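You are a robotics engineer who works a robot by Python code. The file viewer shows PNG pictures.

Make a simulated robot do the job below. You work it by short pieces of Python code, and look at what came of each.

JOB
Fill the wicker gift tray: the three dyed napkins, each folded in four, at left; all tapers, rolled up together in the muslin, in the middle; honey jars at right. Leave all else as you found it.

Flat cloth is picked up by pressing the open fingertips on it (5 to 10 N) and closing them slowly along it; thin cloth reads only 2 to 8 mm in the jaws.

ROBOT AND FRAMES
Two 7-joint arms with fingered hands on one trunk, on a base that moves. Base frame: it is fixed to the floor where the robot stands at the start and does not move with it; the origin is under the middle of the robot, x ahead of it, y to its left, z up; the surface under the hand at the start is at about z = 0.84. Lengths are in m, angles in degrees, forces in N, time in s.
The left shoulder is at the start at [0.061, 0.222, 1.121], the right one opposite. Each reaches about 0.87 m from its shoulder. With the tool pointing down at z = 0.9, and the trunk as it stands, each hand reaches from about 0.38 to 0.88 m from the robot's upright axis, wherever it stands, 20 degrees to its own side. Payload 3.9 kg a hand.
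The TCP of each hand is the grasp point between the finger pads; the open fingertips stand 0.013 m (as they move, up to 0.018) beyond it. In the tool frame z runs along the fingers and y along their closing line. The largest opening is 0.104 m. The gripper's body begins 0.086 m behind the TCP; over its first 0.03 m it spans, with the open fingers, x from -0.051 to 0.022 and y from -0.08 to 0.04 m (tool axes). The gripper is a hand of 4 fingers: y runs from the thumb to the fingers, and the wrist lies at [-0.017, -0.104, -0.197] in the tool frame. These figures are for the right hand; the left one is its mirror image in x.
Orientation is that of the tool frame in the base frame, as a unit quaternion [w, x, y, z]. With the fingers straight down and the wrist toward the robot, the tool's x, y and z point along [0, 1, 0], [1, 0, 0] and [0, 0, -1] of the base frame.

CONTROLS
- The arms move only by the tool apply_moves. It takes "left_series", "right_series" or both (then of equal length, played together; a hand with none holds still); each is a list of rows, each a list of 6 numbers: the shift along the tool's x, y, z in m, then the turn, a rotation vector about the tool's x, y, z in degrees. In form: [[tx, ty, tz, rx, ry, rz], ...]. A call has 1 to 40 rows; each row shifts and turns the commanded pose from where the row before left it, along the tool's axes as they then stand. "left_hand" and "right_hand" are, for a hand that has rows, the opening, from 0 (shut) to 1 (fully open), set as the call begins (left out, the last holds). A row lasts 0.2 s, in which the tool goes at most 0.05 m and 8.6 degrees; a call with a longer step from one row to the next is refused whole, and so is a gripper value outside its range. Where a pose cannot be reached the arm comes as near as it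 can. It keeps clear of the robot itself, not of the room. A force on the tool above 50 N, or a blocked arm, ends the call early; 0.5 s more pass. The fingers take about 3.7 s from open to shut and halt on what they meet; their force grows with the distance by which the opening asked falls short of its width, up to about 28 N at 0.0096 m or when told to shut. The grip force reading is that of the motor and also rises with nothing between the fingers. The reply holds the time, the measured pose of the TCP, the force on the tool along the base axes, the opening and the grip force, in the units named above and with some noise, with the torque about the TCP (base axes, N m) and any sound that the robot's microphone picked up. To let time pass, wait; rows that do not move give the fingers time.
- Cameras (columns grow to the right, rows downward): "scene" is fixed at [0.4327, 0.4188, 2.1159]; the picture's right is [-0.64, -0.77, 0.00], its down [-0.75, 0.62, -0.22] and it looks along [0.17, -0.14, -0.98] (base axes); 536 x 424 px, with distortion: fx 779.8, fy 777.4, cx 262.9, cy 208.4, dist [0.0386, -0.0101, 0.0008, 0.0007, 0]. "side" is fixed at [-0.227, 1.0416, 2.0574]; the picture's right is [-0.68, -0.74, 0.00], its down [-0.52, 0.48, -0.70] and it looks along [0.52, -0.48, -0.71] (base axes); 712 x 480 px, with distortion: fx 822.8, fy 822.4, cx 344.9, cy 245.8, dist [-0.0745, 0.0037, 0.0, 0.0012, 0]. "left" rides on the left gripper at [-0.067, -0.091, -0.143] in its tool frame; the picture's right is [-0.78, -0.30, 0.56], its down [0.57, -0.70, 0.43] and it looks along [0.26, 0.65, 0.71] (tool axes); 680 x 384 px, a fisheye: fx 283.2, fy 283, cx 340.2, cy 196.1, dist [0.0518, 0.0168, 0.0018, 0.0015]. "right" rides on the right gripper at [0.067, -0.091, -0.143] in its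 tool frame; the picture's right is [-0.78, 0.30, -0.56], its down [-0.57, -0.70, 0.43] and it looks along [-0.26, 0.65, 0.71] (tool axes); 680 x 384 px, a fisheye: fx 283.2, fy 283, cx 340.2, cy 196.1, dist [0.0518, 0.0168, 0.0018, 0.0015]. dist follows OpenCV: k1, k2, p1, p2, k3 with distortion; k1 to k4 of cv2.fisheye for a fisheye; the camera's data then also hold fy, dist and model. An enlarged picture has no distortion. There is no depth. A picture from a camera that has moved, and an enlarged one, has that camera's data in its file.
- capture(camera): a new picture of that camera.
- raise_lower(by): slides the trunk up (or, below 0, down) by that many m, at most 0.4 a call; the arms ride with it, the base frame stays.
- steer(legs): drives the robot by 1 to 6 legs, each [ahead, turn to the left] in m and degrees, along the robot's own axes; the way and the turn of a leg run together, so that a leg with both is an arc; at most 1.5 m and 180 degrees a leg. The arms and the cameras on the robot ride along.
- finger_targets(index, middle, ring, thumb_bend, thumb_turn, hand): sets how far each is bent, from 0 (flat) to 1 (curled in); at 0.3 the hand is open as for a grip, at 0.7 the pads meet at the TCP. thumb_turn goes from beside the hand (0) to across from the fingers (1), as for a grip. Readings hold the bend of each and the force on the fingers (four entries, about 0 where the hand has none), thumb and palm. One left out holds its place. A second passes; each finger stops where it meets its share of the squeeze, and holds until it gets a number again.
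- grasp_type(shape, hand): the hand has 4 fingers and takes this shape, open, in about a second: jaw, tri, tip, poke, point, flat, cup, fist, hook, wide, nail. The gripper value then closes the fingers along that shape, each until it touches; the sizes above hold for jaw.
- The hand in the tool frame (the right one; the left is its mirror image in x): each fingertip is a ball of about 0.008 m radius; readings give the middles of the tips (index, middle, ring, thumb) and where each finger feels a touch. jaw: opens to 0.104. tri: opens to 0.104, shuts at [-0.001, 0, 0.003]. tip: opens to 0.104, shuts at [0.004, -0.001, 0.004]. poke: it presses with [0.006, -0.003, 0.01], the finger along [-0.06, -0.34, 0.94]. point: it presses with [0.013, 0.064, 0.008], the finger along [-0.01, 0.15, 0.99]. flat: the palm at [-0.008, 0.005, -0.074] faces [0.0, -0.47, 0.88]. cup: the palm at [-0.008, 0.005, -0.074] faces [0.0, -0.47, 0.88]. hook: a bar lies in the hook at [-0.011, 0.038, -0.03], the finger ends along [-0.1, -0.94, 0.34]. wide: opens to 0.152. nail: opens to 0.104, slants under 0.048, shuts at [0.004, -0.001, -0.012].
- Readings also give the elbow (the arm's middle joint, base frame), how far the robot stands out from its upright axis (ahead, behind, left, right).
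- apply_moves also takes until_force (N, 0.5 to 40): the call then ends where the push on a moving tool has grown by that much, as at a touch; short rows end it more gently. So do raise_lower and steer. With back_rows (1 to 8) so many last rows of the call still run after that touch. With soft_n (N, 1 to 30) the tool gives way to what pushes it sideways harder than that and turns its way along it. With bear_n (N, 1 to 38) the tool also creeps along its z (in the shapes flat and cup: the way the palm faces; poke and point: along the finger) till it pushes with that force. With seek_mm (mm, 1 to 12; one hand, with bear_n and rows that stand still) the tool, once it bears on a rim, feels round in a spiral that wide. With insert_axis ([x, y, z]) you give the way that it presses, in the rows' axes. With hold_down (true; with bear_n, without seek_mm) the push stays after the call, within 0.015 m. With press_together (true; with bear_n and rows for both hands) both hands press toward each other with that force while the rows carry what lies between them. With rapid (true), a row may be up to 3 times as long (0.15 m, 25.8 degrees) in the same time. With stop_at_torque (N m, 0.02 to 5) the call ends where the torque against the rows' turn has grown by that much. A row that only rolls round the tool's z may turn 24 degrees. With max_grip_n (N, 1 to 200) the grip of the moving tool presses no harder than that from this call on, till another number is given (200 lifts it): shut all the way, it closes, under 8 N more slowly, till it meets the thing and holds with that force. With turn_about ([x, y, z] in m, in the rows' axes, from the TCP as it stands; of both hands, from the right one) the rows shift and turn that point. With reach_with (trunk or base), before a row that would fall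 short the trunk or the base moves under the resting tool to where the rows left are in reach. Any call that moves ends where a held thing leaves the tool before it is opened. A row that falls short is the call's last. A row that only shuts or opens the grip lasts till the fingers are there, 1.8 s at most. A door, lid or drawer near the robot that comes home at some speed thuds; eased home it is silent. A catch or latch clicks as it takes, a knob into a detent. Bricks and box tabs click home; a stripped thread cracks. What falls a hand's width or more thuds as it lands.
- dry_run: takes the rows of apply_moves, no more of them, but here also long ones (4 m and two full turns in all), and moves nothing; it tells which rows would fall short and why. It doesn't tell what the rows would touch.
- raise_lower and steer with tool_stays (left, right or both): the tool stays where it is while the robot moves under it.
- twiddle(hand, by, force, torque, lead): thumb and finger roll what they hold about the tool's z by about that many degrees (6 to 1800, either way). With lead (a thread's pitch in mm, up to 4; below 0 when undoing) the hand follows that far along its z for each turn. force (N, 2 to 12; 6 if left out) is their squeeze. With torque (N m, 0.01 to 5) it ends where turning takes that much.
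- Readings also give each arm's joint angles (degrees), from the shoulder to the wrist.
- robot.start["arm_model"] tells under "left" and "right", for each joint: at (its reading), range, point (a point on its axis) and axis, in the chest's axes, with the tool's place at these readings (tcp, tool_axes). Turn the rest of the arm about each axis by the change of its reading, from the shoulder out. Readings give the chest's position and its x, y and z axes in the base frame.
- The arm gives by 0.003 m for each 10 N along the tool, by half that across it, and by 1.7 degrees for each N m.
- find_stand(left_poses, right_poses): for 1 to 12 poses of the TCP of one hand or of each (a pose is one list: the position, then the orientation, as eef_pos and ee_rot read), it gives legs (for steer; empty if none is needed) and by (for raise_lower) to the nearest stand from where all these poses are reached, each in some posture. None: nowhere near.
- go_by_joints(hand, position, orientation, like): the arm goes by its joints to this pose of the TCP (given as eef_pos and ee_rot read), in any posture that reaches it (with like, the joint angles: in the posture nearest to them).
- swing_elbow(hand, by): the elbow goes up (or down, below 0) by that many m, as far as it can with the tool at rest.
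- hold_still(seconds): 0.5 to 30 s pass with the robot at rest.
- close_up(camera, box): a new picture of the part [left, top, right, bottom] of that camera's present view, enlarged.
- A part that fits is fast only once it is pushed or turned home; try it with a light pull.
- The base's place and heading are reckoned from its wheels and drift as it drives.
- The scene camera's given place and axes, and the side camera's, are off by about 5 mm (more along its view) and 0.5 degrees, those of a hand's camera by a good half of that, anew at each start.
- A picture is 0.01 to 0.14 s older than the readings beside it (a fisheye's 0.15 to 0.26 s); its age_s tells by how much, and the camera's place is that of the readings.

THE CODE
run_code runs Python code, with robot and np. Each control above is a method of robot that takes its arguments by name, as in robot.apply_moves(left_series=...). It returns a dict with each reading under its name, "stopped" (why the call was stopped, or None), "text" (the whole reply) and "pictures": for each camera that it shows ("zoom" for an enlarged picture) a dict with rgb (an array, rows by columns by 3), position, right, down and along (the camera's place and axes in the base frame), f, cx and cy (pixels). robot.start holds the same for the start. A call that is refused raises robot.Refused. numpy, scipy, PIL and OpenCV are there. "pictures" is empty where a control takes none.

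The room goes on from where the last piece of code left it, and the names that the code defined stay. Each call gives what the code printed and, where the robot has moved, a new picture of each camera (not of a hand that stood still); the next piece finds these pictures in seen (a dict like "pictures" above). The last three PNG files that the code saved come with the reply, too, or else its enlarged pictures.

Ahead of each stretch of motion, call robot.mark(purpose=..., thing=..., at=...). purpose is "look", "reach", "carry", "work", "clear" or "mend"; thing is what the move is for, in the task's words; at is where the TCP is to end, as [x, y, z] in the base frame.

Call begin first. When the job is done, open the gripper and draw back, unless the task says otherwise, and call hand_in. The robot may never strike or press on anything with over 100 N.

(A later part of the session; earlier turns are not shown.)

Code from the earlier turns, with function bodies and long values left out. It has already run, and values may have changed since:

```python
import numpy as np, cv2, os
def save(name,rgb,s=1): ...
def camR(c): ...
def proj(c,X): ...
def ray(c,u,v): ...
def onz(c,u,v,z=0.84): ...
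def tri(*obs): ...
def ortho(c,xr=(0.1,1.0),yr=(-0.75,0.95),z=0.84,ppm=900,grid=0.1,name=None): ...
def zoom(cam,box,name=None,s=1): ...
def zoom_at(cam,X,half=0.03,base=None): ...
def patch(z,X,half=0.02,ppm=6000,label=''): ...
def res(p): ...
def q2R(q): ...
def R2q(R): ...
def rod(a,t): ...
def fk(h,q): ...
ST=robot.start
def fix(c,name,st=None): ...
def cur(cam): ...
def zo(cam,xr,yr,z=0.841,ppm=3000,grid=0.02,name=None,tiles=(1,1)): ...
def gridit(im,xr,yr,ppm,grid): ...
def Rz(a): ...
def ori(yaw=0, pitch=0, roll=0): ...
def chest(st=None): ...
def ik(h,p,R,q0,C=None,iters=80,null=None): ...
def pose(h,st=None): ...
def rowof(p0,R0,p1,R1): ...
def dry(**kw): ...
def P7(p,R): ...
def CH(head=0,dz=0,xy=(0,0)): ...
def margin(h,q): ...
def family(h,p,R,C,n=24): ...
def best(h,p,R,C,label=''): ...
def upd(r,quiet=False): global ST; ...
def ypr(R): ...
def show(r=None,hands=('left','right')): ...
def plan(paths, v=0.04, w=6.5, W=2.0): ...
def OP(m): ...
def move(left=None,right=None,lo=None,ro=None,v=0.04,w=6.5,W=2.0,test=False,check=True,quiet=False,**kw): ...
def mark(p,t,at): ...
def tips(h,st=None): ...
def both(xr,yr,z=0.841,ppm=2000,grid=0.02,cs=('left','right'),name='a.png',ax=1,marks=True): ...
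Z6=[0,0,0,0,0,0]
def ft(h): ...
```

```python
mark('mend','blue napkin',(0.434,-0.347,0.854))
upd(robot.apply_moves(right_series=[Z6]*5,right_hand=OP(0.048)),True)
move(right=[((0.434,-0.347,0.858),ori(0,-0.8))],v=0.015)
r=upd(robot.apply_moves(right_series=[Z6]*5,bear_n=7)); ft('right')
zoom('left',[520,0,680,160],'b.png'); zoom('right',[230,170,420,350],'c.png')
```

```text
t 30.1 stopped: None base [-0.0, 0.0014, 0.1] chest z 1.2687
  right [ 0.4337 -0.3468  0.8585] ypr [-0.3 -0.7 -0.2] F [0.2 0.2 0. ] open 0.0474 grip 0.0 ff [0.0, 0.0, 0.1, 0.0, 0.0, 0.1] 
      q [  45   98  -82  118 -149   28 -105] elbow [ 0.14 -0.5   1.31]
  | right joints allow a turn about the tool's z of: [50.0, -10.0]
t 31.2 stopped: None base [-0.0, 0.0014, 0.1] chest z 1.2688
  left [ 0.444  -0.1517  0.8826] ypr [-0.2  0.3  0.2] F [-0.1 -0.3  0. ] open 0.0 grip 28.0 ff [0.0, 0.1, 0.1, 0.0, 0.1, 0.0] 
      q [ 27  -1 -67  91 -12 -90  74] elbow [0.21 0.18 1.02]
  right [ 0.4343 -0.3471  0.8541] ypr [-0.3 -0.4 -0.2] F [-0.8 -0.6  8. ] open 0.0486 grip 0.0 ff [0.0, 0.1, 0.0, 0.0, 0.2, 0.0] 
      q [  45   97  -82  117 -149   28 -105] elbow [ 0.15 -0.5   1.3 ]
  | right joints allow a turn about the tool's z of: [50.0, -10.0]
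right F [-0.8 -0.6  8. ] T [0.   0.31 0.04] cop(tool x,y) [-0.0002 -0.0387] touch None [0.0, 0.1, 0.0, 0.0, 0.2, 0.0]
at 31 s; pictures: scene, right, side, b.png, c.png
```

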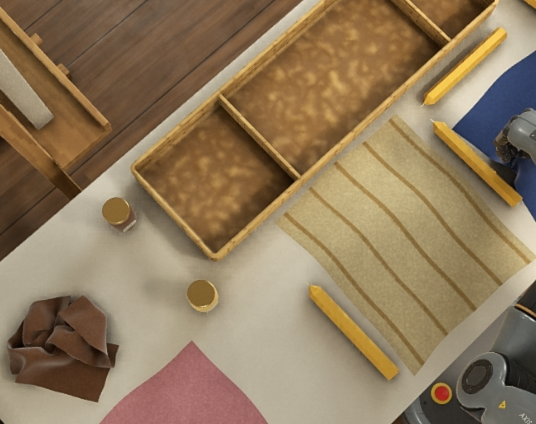

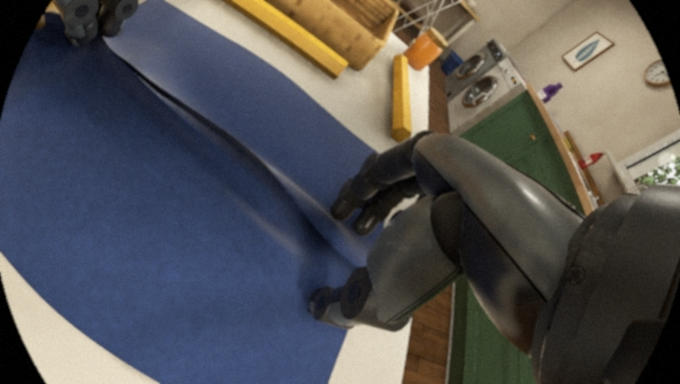

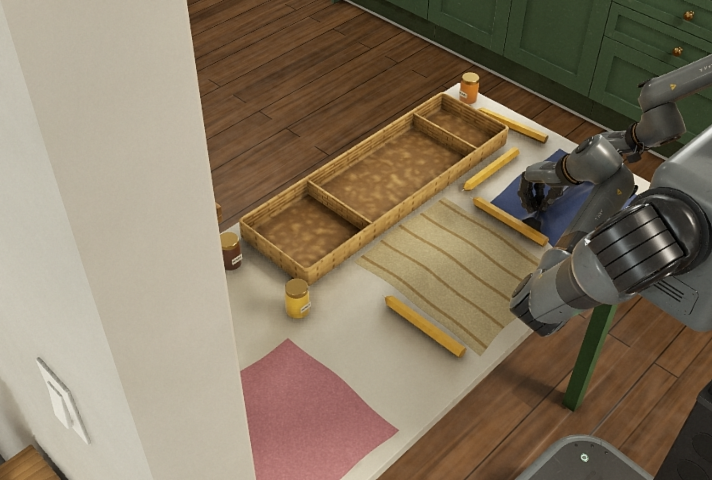

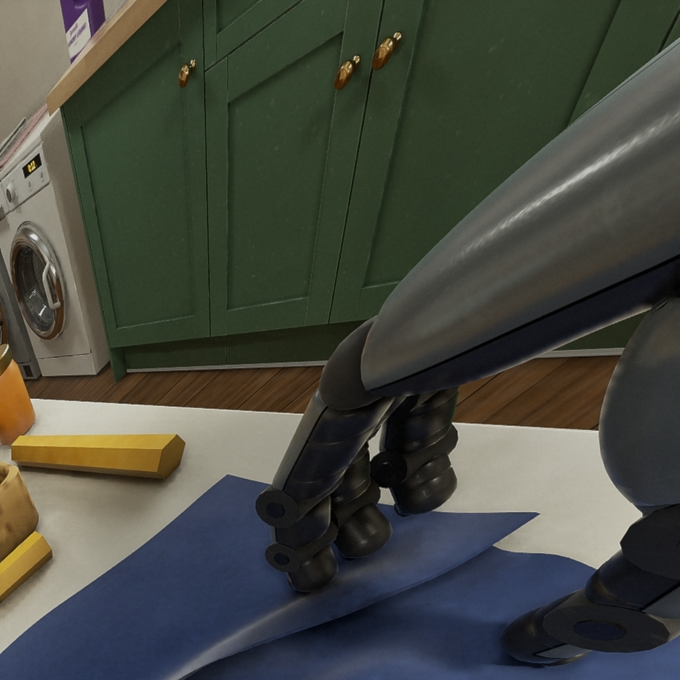

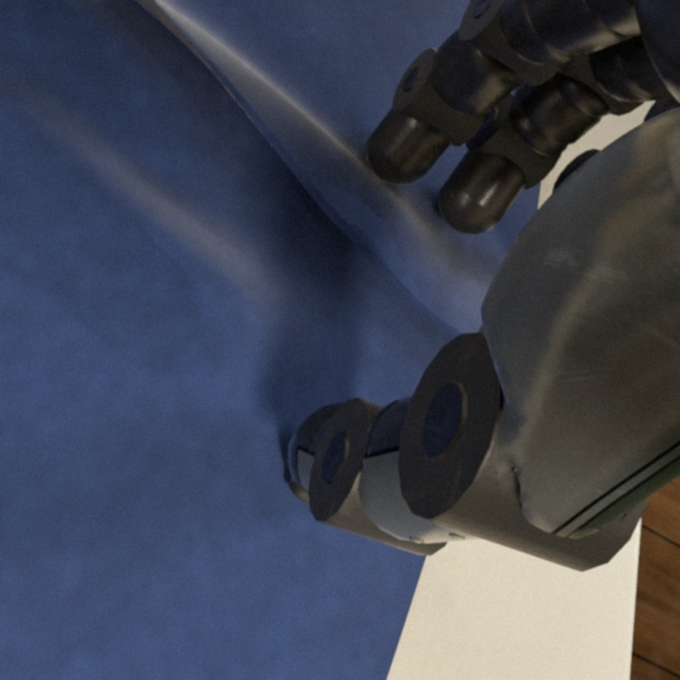

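```python
r=upd(robot.apply_moves(right_series=[Z6]*8,right_hand=0,bear_n=7)); ft('right')
print(ST['right_fingertips'])
zoom('left',[520,0,680,160],'b.png'); zoom('right',[230,170,420,350],'c.png')
```

```text
t 35.2 stopped: None base [-0.0, 0.0014, 0.1] chest z 1.2688
  left [ 0.4441 -0.1515  0.8828] ypr [-0.2  0.2  0.1] F [-0.1 -0.2  0.1] open 0.0 grip 27.7 ff [0.0, 0.0, 0.0, 0.1, 0.1, 0.0] 
      q [ 27  -1 -67  91 -12 -91  74] elbow [0.21 0.18 1.02]
  right [ 0.4348 -0.3464  0.8553] ypr [-0.3 -0.8 -0.2] F [0.  1.1 6.6] open 0.0 grip 27.6 ff [0.0, 0.0, 0.0, 0.0, 0.1, 0.0] 
      q [  45   97  -82  118 -150   28 -104] elbow [ 0.14 -0.5   1.31]
  | right joints allow a turn about the tool's z of: [50.0, -10.0]
right F [0.  1.1 6.6] T [-0.06 -0.01 -0.02] cop(tool x,y) [-0.0091  0.0016] touch None [0.0, 0.0, 0.0, 0.0, 0.1, 0.0]
[[0.0078, 0.0041, 0.0048], [-0.0117, 0.0034, 0.0047], [-0.029, 0.0011, 0.0011], [-0.0005, -0.0123, 0.0037]]
at 35 s; pictures: scene, right, side, b.png, c.png
```

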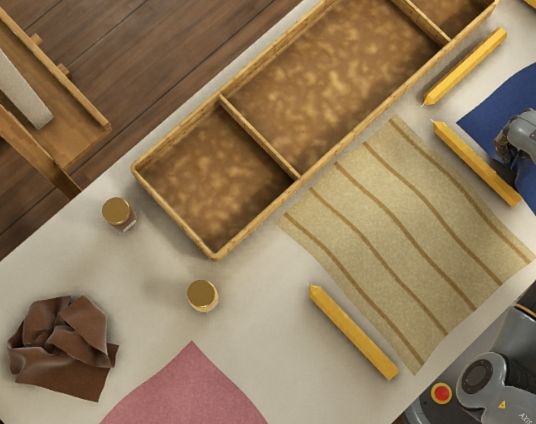

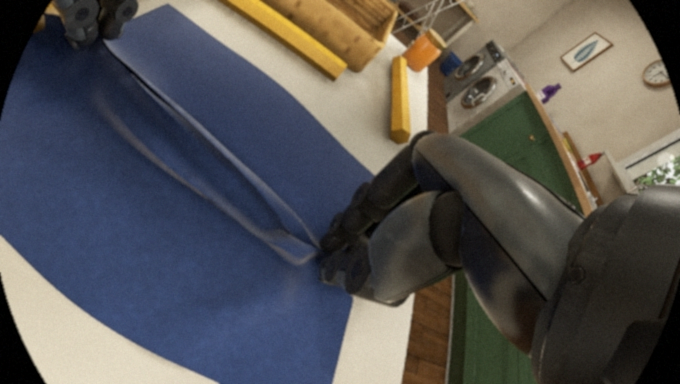

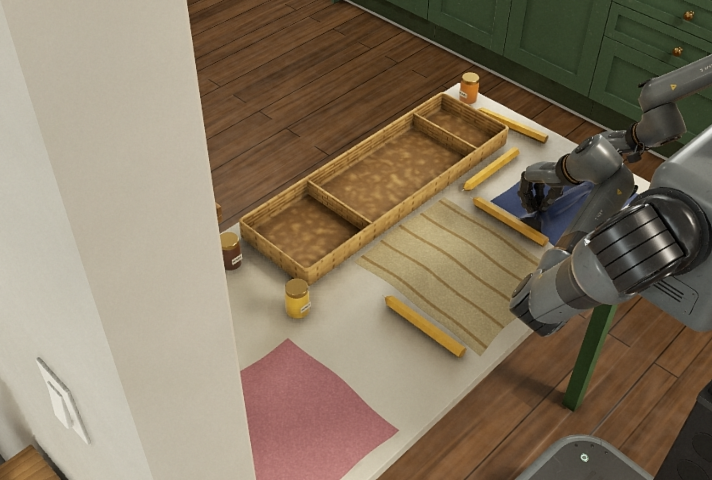

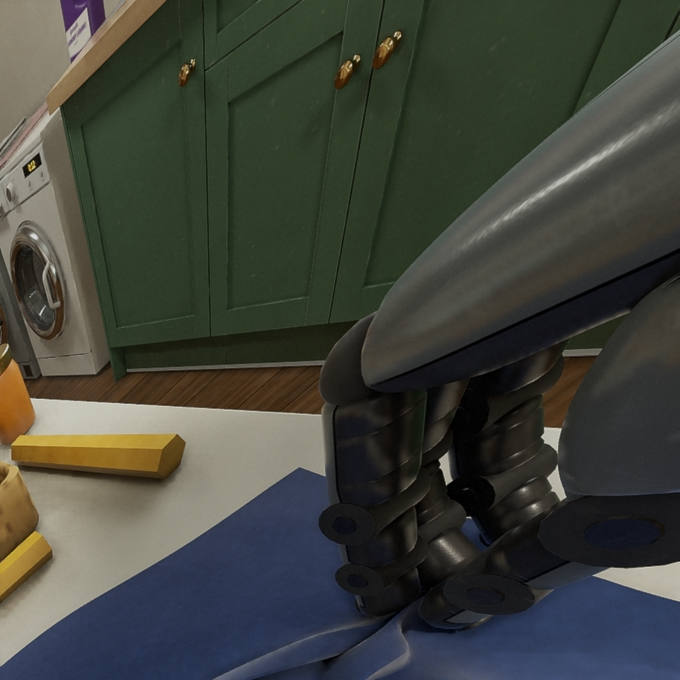

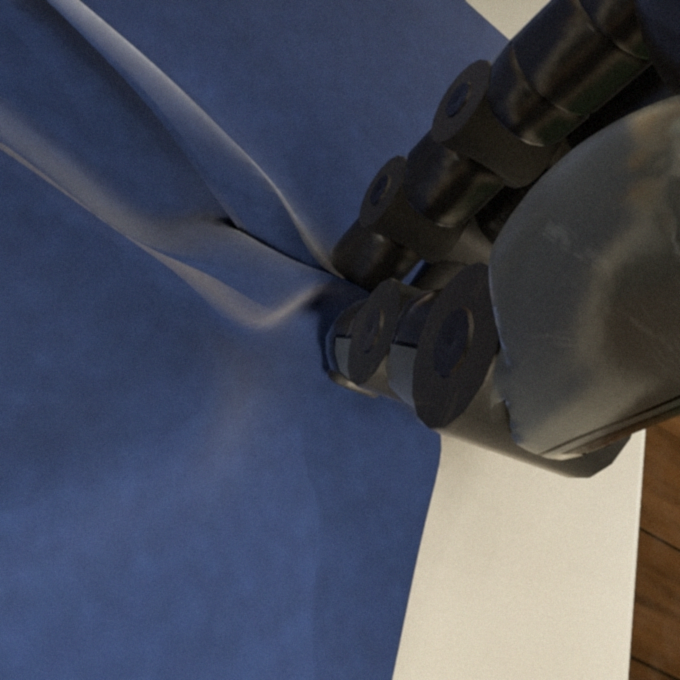

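```python
CMD={}
mark('work','blue napkin',(0.46,-0.15,1.0))
move(left=[((0.444,-0.151,0.90),ori(0,0)),((0.46,-0.149,1.0),ori(0,0))],right=[((0.44,-0.347,0.90),ori(0,0)),((0.46,-0.349,1.004),ori(0,0))],v=0.025)
zoom('side',[465,100,660,280],'c.png',1.5)
```

```text
t 37.5 stopped: None base [-0.0, 0.0014, 0.1] chest z 1.2689
  left [ 0.4602 -0.1497  1.0001] ypr [ 0.3  0.  -0.2] F [-0.2 -0.6  0.1] open 0.0 grip 28.2 ff [0.1, 0.0, 0.0, 0.1, 0.0, 0.1] 
      q [  40   -1  -62  101   -1 -105   73] elbow [0.27 0.17 1.05]
  right [ 0.4595 -0.3499  1.0007] ypr [ 0.2  0.1 -0.2] F [-0.3  0.6  0. ] open 0.0 grip 27.9 ff [0.0, 0.0, 0.0, 0.0, 0.1, 0.1] 
      q [  57  113  -78  122 -107   31 -141] elbow [ 0.09 -0.5   1.37]
  | left joints allow a turn about the tool's z of: [210.0, -20.0]
  | right joints allow a turn about the tool's z of: [330.0, 0.0]
at 38 s; pictures: scene, right, left, side, c.png
```

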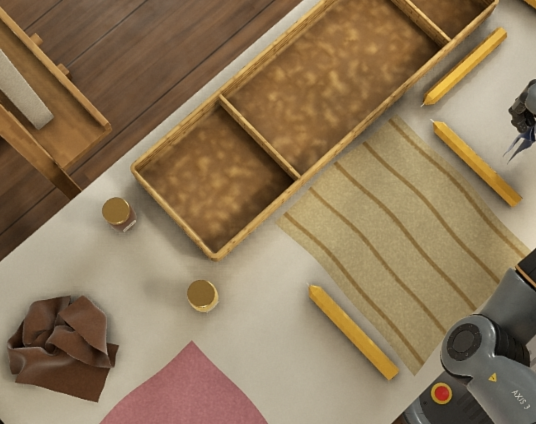

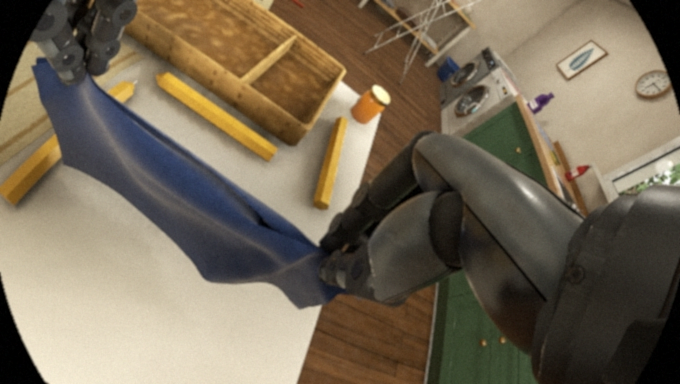

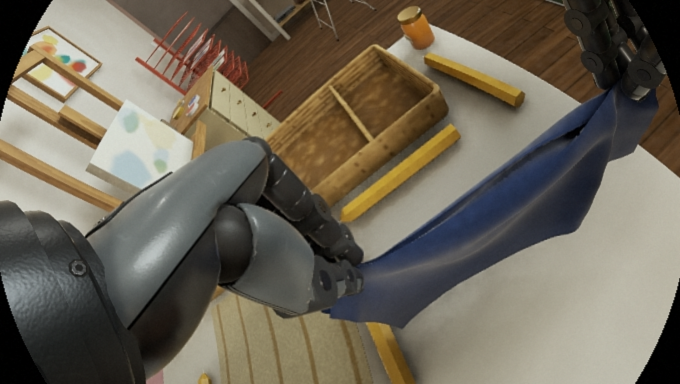

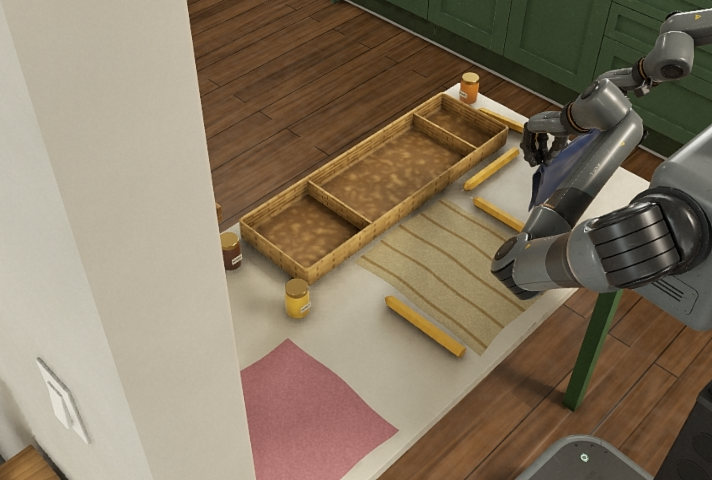

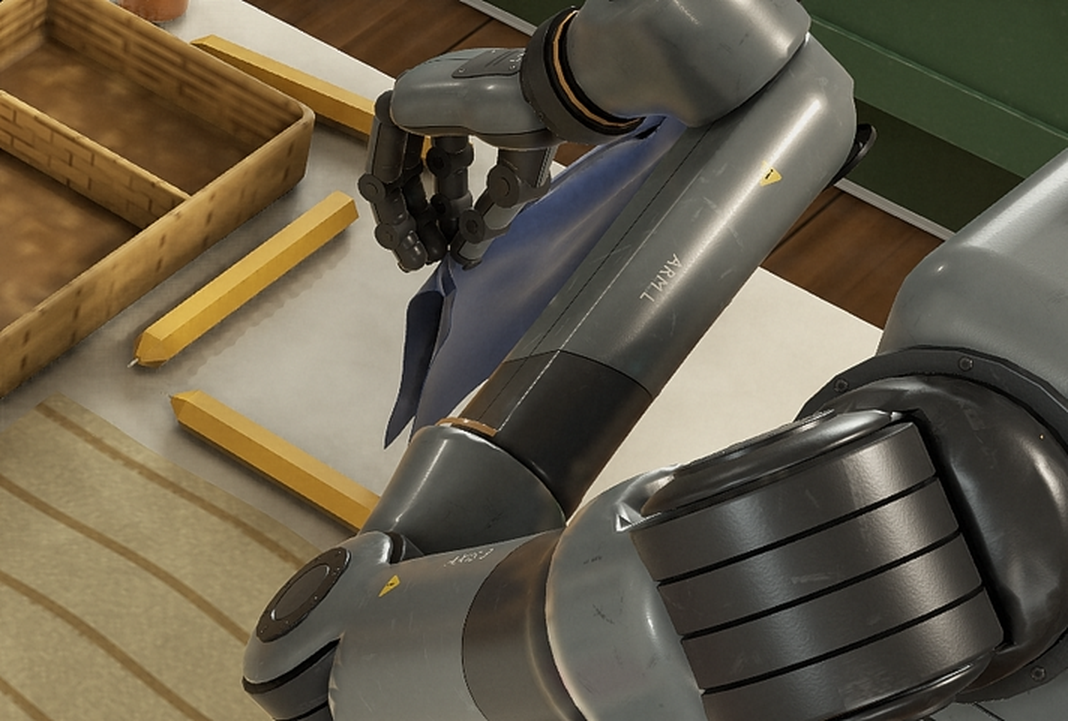

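```python
mark('work','blue napkin',(0.375,-0.15,0.864))
L=[((0.53,-0.149,0.995),ori(0,0)),((0.48,-0.149,0.945),ori(0,-3)),((0.41,-0.149,0.88),ori(0,-8)),((0.375,-0.149,0.864),ori(0,-10))]
R_=[((p[0],-0.349,p[2]),o) for p,o in L]
move(left=L,right=R_,v=0.022)
both((0.30,0.60),(-0.42,-0.06),ppm=2200)
```

```text
t 43.4 stopped: None base [-0.0, 0.0014, 0.1] chest z 1.2682
  left [ 0.3753 -0.1482  0.8635] ypr [ -0.1 -10.1   0.5] F [ 0.  -0.7  0.1] open 0.0 grip 27.9 ff [0.0, 0.0, 0.0, 0.0, 0.0, 0.0] 
      q [ 35   7 -90  99 -13 -97  98] elbow [0.24 0.21 1.03]
  right [ 0.3752 -0.3482  0.8641] ypr [ 0.1 -9.7  0.3] F [-0.1  0.8  1.2] open 0.0 grip 28.0 ff [0.0, 0.1, 0.0, 0.0, 0.1, 0.1] 
      q [ -42   84    3  127 -162   27 -115] elbow [ 0.   -0.51  1.25]
  | left joints allow a turn about the tool's z of: [120.0, -30.0]
  | right joints allow a turn about the tool's z of: [20.0, -30.0]
at 44 s; pictures: scene, right, left, side, a.png
```

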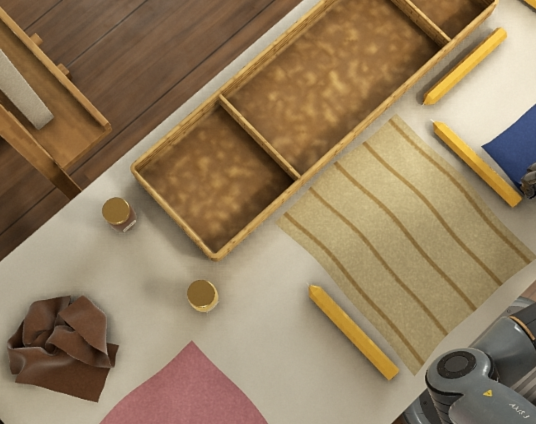

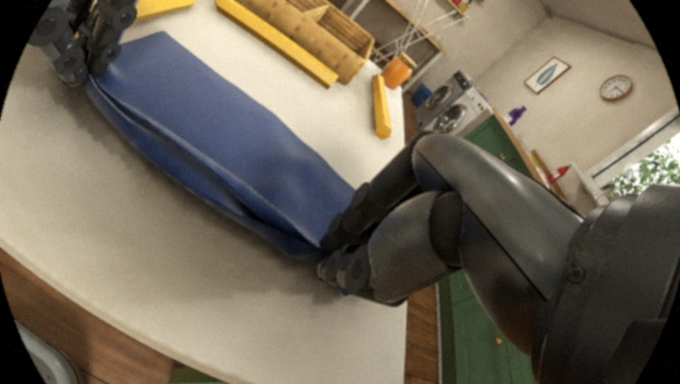

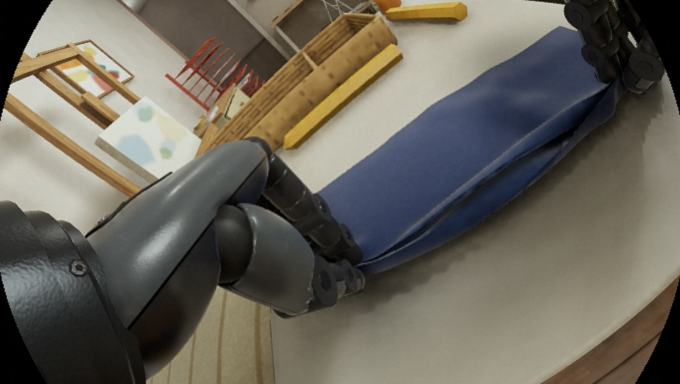

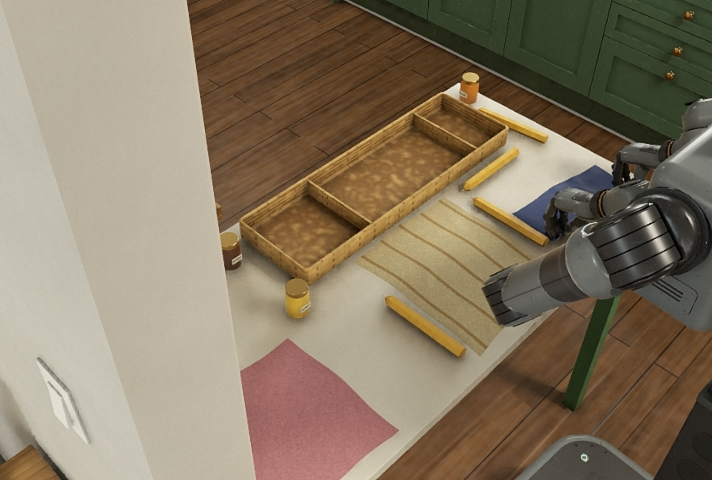

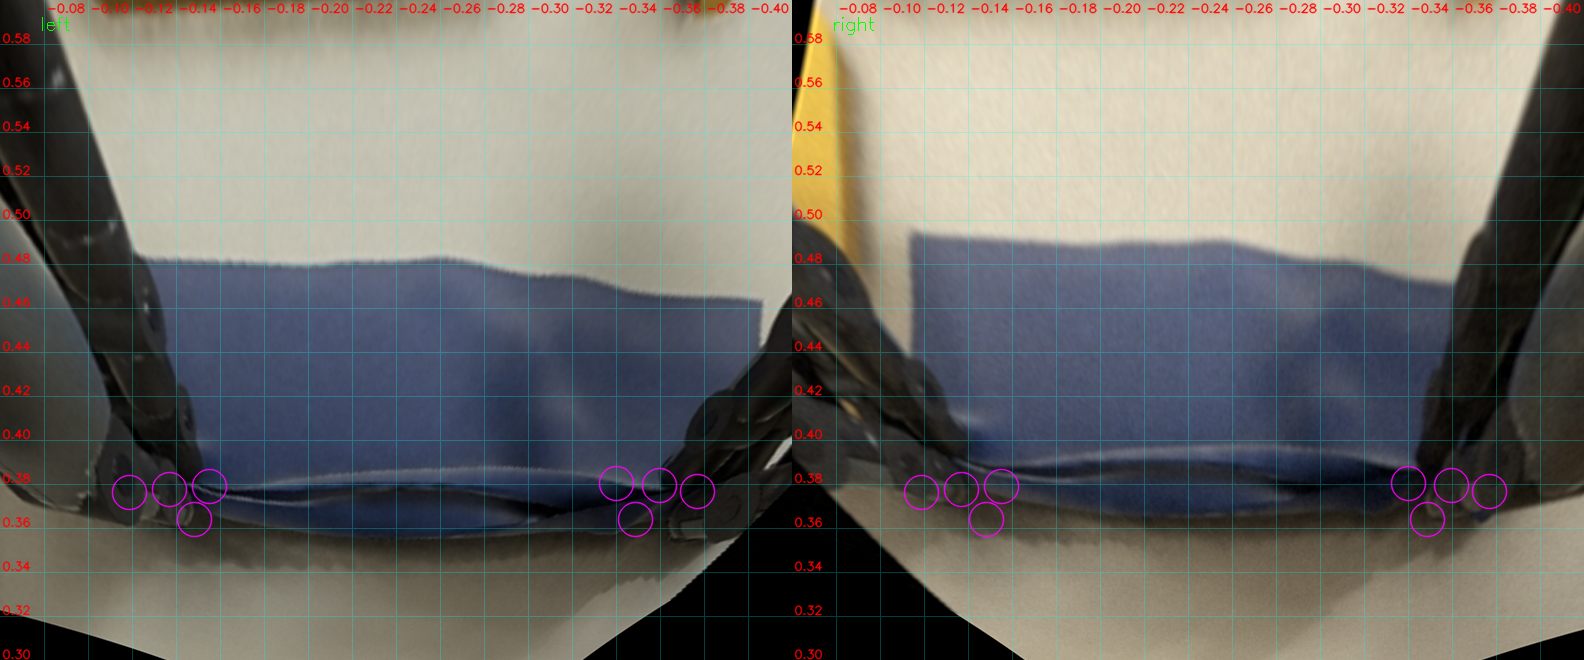

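```python
mark('clear','blue napkin',(0.39,-0.149,0.94))
upd(robot.apply_moves(left_series=[Z6]*5,right_series=[Z6]*5,left_hand=OP(0.04),right_hand=OP(0.04)),True)
move(left=[((0.375,-0.149,0.89),ori(0,-8)),((0.39,-0.149,0.94),ori(0,0))],right=[((0.375,-0.349,0.89),ori(0,-8)),((0.39,-0.349,0.94),ori(0,0))],v=0.025)
both((0.28,0.58),(-0.42,-0.06),ppm=2200)
zoom('left',[380,60,680,384],'b.png')
```

```text
t 47.1 stopped: None base [-0.0, 0.0014, 0.1] chest z 1.269
  left [ 0.39   -0.1485  0.9401] ypr [-0.2 -0.2 -0.2] F [-0.3  0.1  0.2] open 0.0408 grip 0.1 ff [0.0, 0.1, 0.0, 0.0, 0.0, 0.0] 
      q [  38    6  -77  107    0 -105   87] elbow [0.26 0.2  1.04]
  right [ 0.3901 -0.3485  0.94  ] ypr [-0.2 -0.2  0.1] F [-0.5 -0.1 -0.3] open 0.0387 grip 0.1 ff [0.0, 0.0, 0.0, 0.0, 0.0, 0.0] 
      q [ -51   91   25  125 -124   34 -140] elbow [ 0.02 -0.51  1.3 ]
  | left joints allow a turn about the tool's z of: [270.0, -20.0]
  | right joints allow a turn about the tool's z of: [330.0, -10.0]
at 47 s; pictures: scene, right, left, side, a.png, b.png
```

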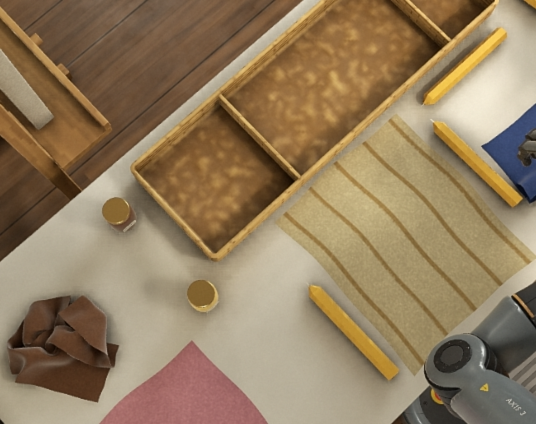

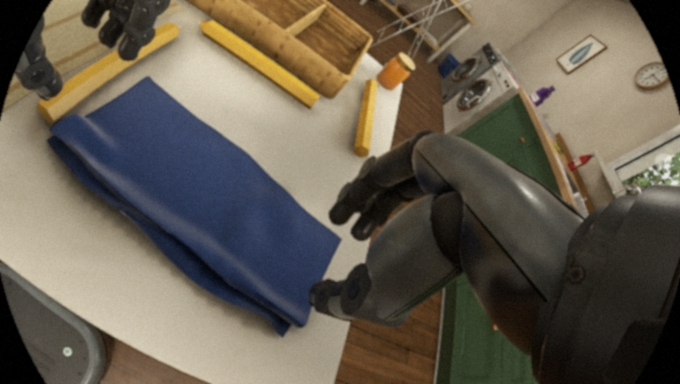

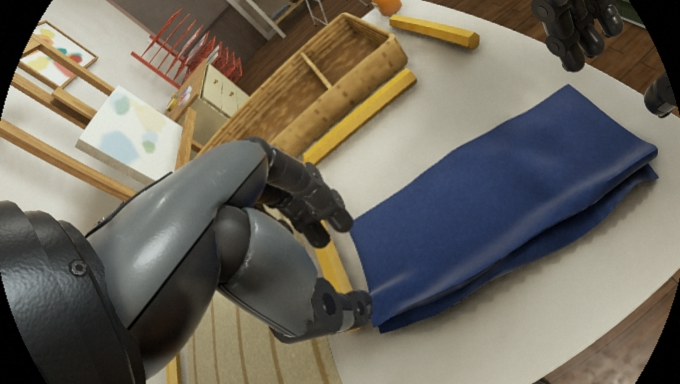

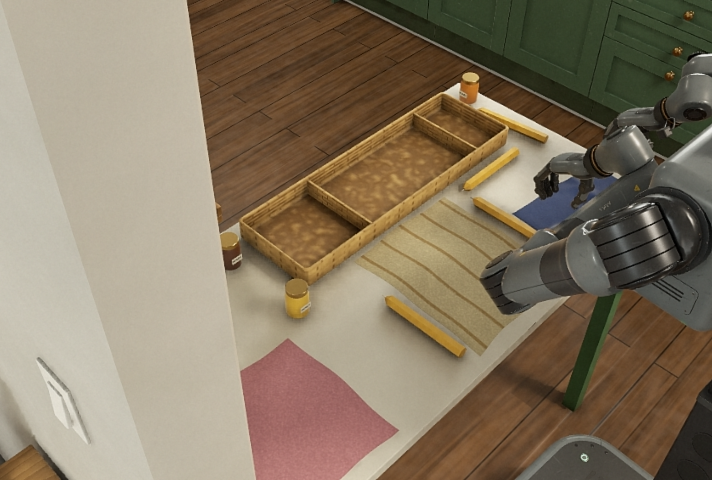

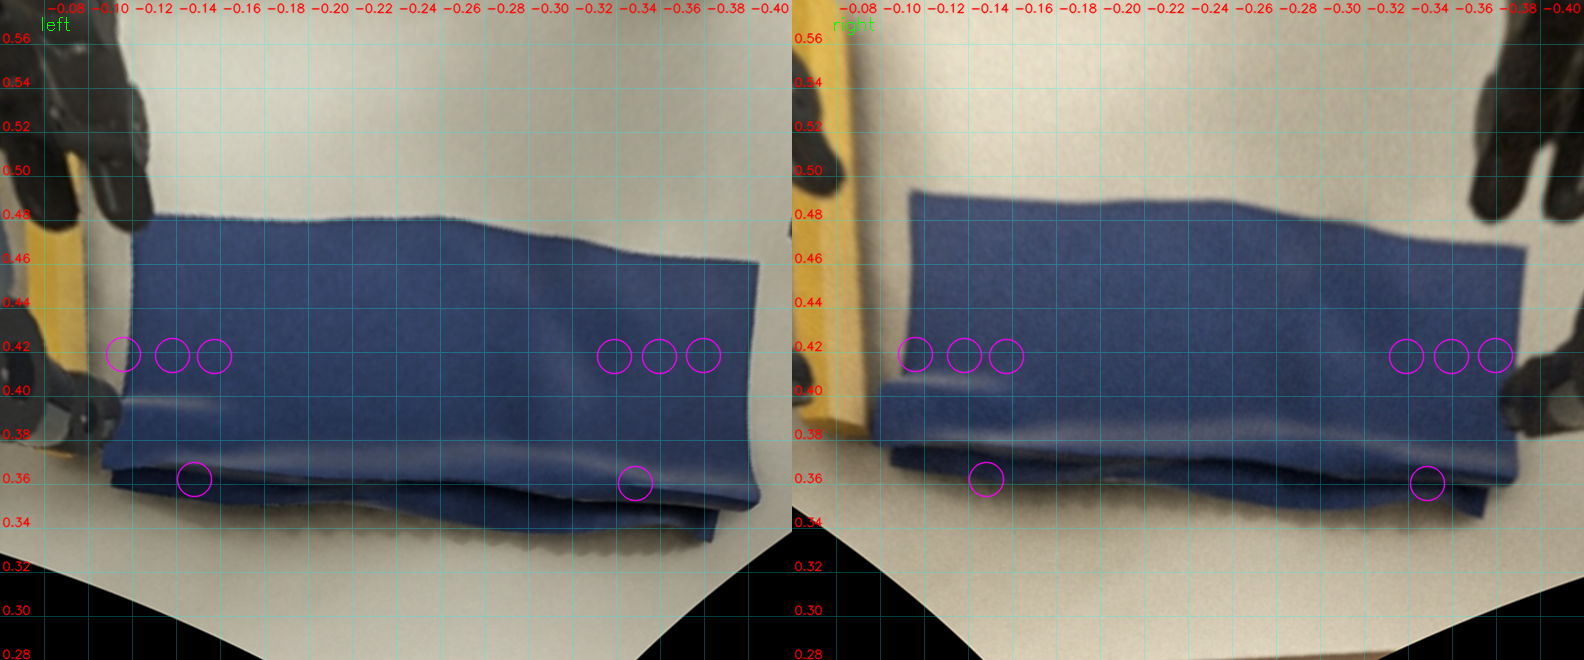

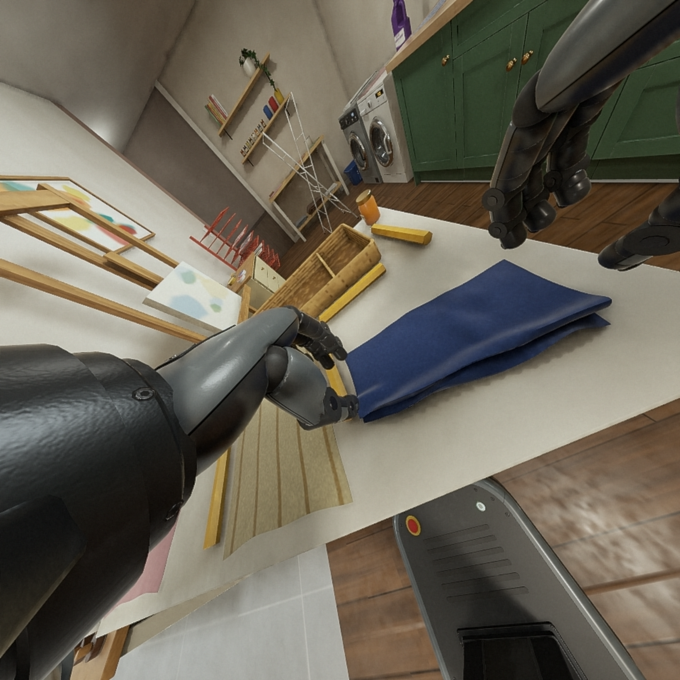

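```python
zoom('scene',[470,120,536,210],'a.png',2); zoom('left',[560,110,680,230],'b.png',1.3); zoom('right',[30,80,150,210],'c.png',1.3)
```

```text
at 47 s; pictures: a.png, b.png, c.png
```

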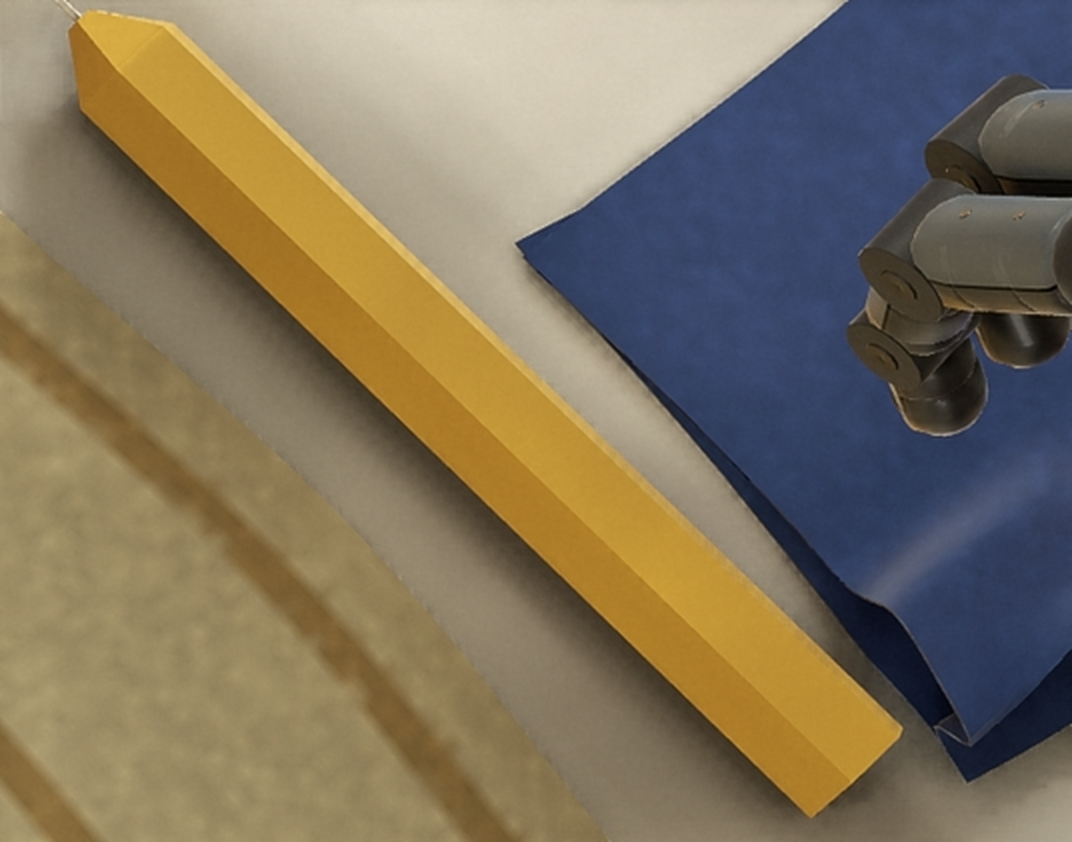

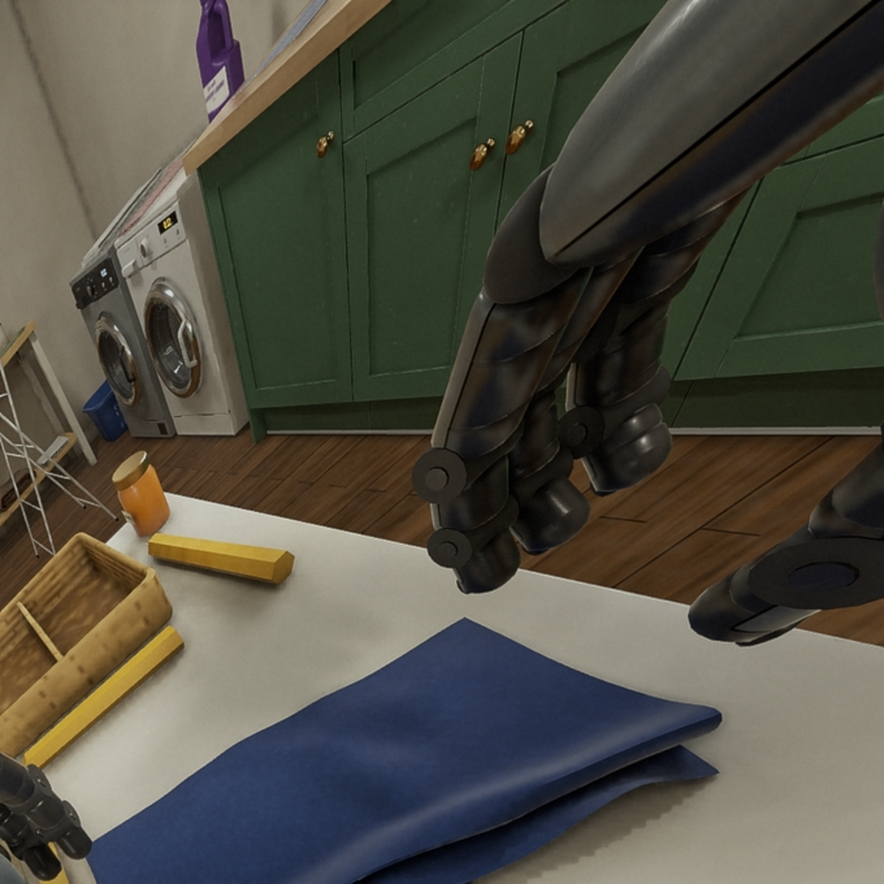

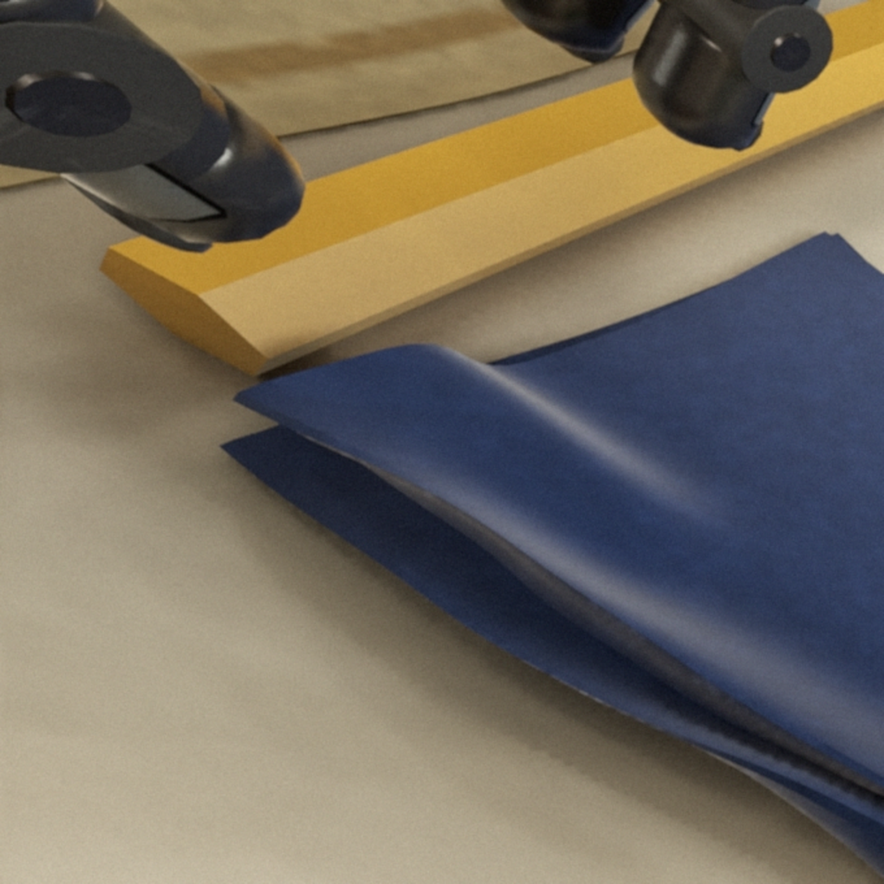

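```python
a=zo('scene',(0.60,0.90),(-0.34,0.48),z=0.89,ppm=1800,tiles=(1,3))
b=zo('side',(0.60,0.90),(-0.34,0.48),z=0.89,ppm=1800,tiles=(1,3))
save('a.png',np.vstack([a,b]))
```

```text
at 47 s; pictures: a.png
```

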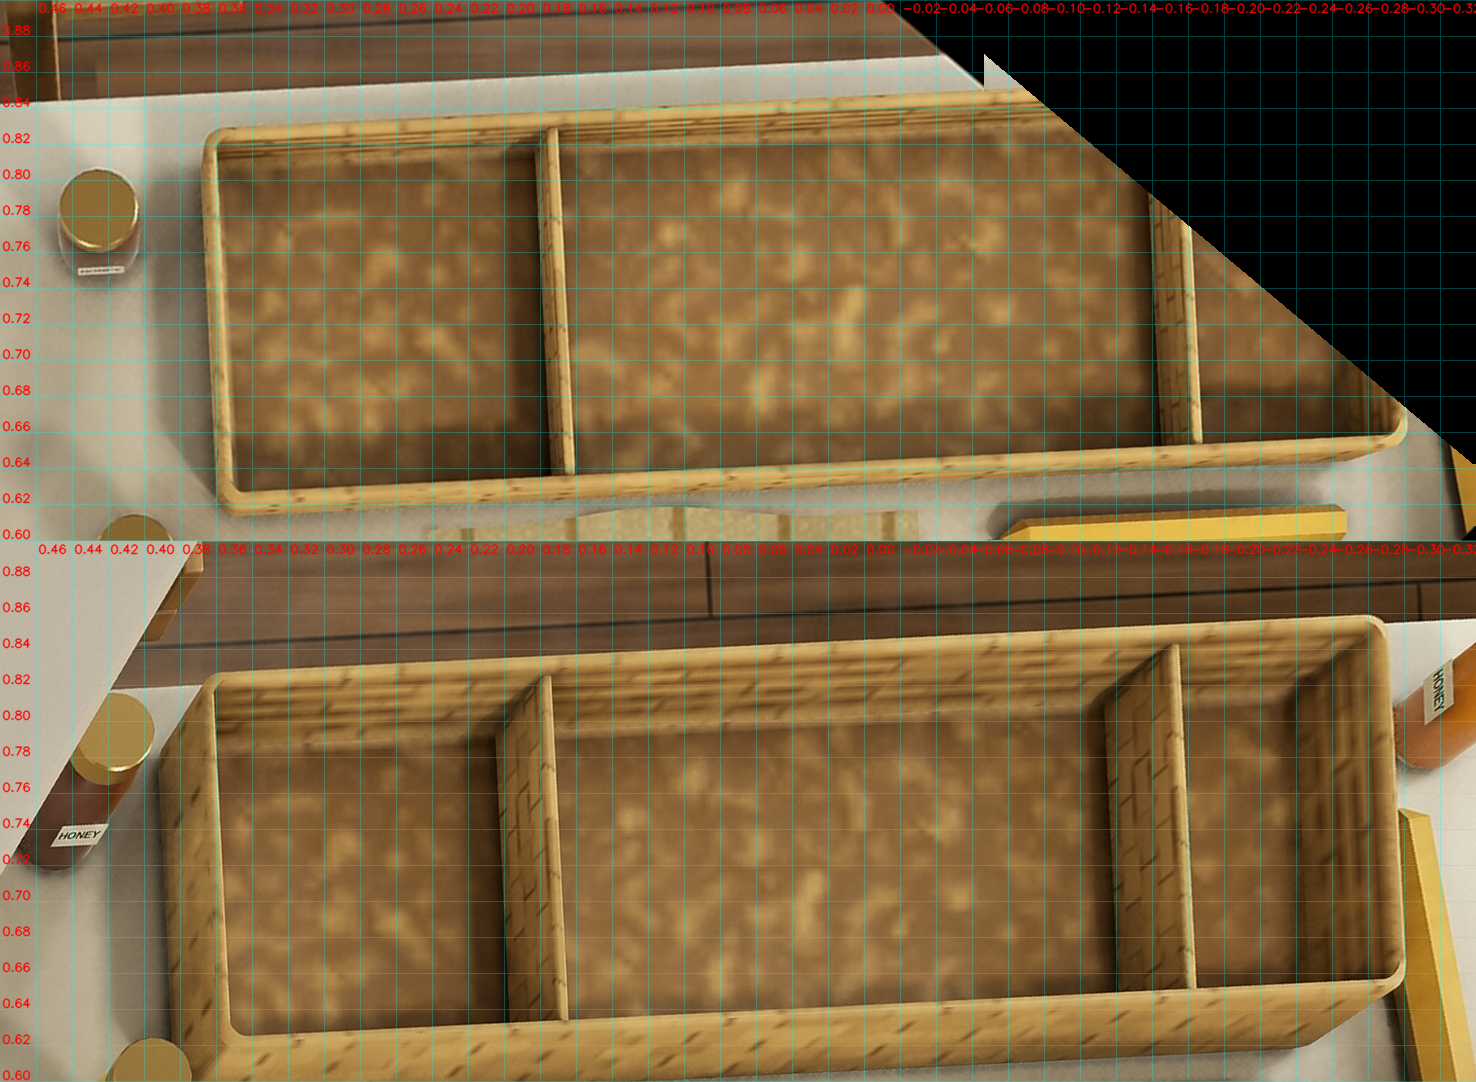

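```python
mark('reach','blue napkin',(0.412,-0.256,0.858))
move(left=[((0.40,-0.19,0.93),ori(-45)),((0.412,-0.256,0.888),ori(-90,-0.7))],right=[((0.42,-0.41,0.98),ori(0)),((0.45,-0.46,1.02),ori(0))],lo=0.03)
both((0.30,0.56),(-0.42,-0.08),z=0.845,ppm=2300)
```

```text
16 rows; right hand would fall short: row 13, 14, 15 (row 13: joint 1, 7 at its end (1 is at the shoulder); short by 0.011 m and 0.0 degrees; another posture of the arm reaches the last pose; with reach_with the robot looks for a place from which the rows are in reach)
Traceback (most recent call last):
  File "code27", line 3, in <module>
    move(left=[((0.40,-0.19,0.93),ori(-45)),((0.412,-0.256,0.888),ori(-90,-0.7))],right=[((0.42,-0.41,0.98),ori(0)),((0.45,-0.46,1.02),ori(0))],lo=0.03)
    ~~~~^^^^^^^^^^^^^^^^^^^^^^^^^^^^^^^^^^^^^^^^^^^^^^^^^^^^^^^^^^^^^^^^^^^^^^^^^^^^^^^^^^^^^^^^^^^^^^^^^^^^^^^^^^^^^^^^^^^^^^^^^^^^^^^^^^^^^^^^^^^^^^^^
  File "code11", line 57, in move
    if bad: raise RuntimeError('would fall short')
            ^^^^^^^^^^^^^^^^^^^^^^^^^^^^^^^^^^^^^^
RuntimeError: would fall short
at 47 s; pictures: scene, side
```

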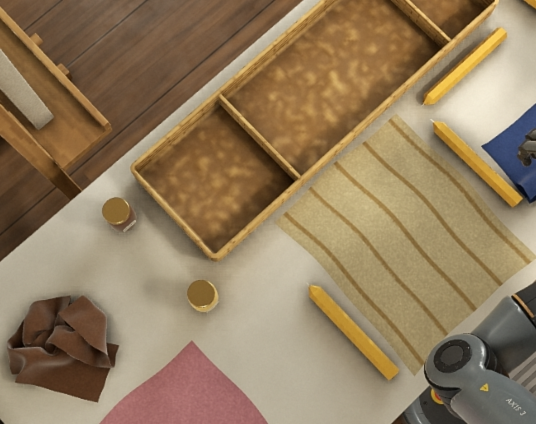

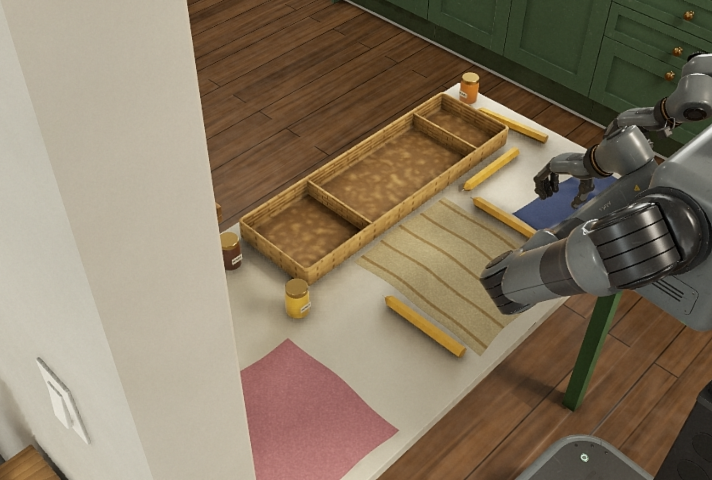

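```python
Lp=[((0.40,-0.19,0.93),ori(-45)),((0.412,-0.256,0.888),ori(-90,-0.7))]
for tgt,yw in [((0.56,-0.42,0.98),0),((0.50,-0.46,0.96),0),((0.54,-0.44,1.0),-10),((0.58,-0.38,1.0),0),((0.50,-0.46,0.98),-20)]:
    p0=pose('right')[0]; print(tgt,yw,end=' ')
    move(left=Lp,right=[((p0+np.array(tgt))/2,ori(yw/2)),(tgt,ori(yw))],test=True)
```

```text
(0.56, -0.42, 0.98) 0 16 rows; every row is in reach
(0.5, -0.46, 0.96) 0 16 rows; right hand would fall short: row 13, 15 (row 13: joint 1, 7 at its end (1 is at the shoulder); short by 0.008 m and 0.0 degrees; another posture of the arm reaches the last pose; with reach_with the robot looks for a place from which the rows are in reach)
(0.54, -0.44, 1.0) -10 16 rows; every row is in reach
(0.58, -0.38, 1.0) 0 16 rows; every row is in reach
(0.5, -0.46, 0.98) -20 16 rows; every row is in reach
at 47 s; pictures: scene, side
```

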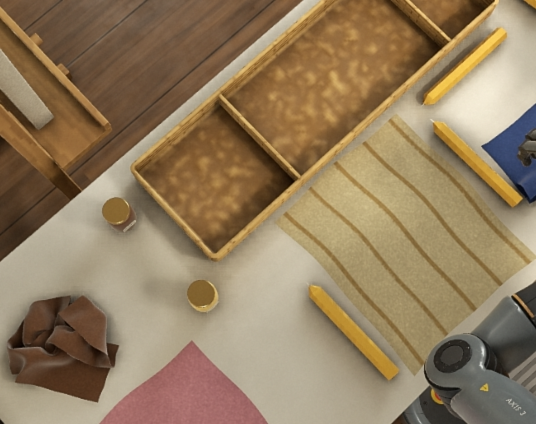

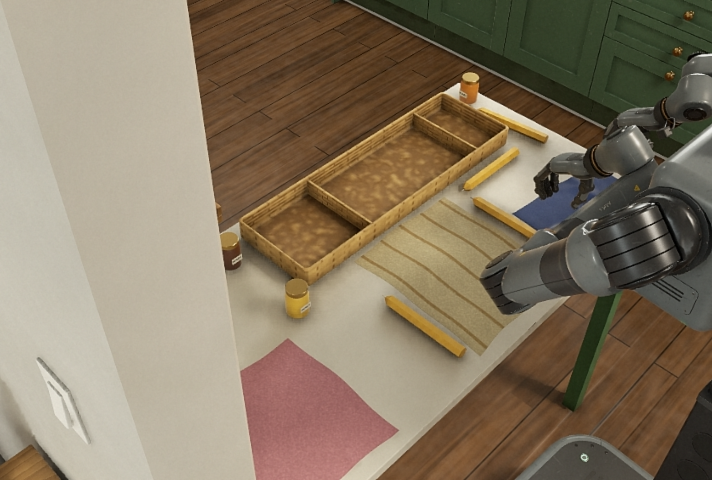

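```python
move(left=Lp,right=[((0.47,-0.39,0.96),ori(0)),((0.55,-0.425,0.98),ori(0))],lo=0.03)
both((0.30,0.56),(-0.42,-0.08),z=0.845,ppm=2300,cs=('left','scene'))
```

```text
t 51.0 stopped: None base [-0.0, 0.0014, 0.1] chest z 1.2691
  left [ 0.4121 -0.256   0.8883] ypr [-89.8  -0.6  -0.1] F [-0.1  0.1  0. ] open 0.0312 grip 0.0 ff [0.1, 0.1, 0.0, 0.0, 0.0, 0.0] 
      q [ 62   8 -80  86  61 -47  -1] elbow [0.34 0.19 1.13]
  right [ 0.5497 -0.4245  0.9805] ypr [-0.2  0.2 -0.2] F [-0.4  0.  -0.1] open 0.0387 grip 0.1 ff [0.0, 0.1, 0.0, 0.0, 0.1, 0.0] 
      q [   6   83  -14   93 -102   46 -171] elbow [ 0.11 -0.51  1.23]
  | left joints allow a turn about the tool's z of: [50.0, -80.0]
  | right joints allow a turn about the tool's z of: [350.0, 0.0]
at 51 s; pictures: scene, right, left, side, a.png
```

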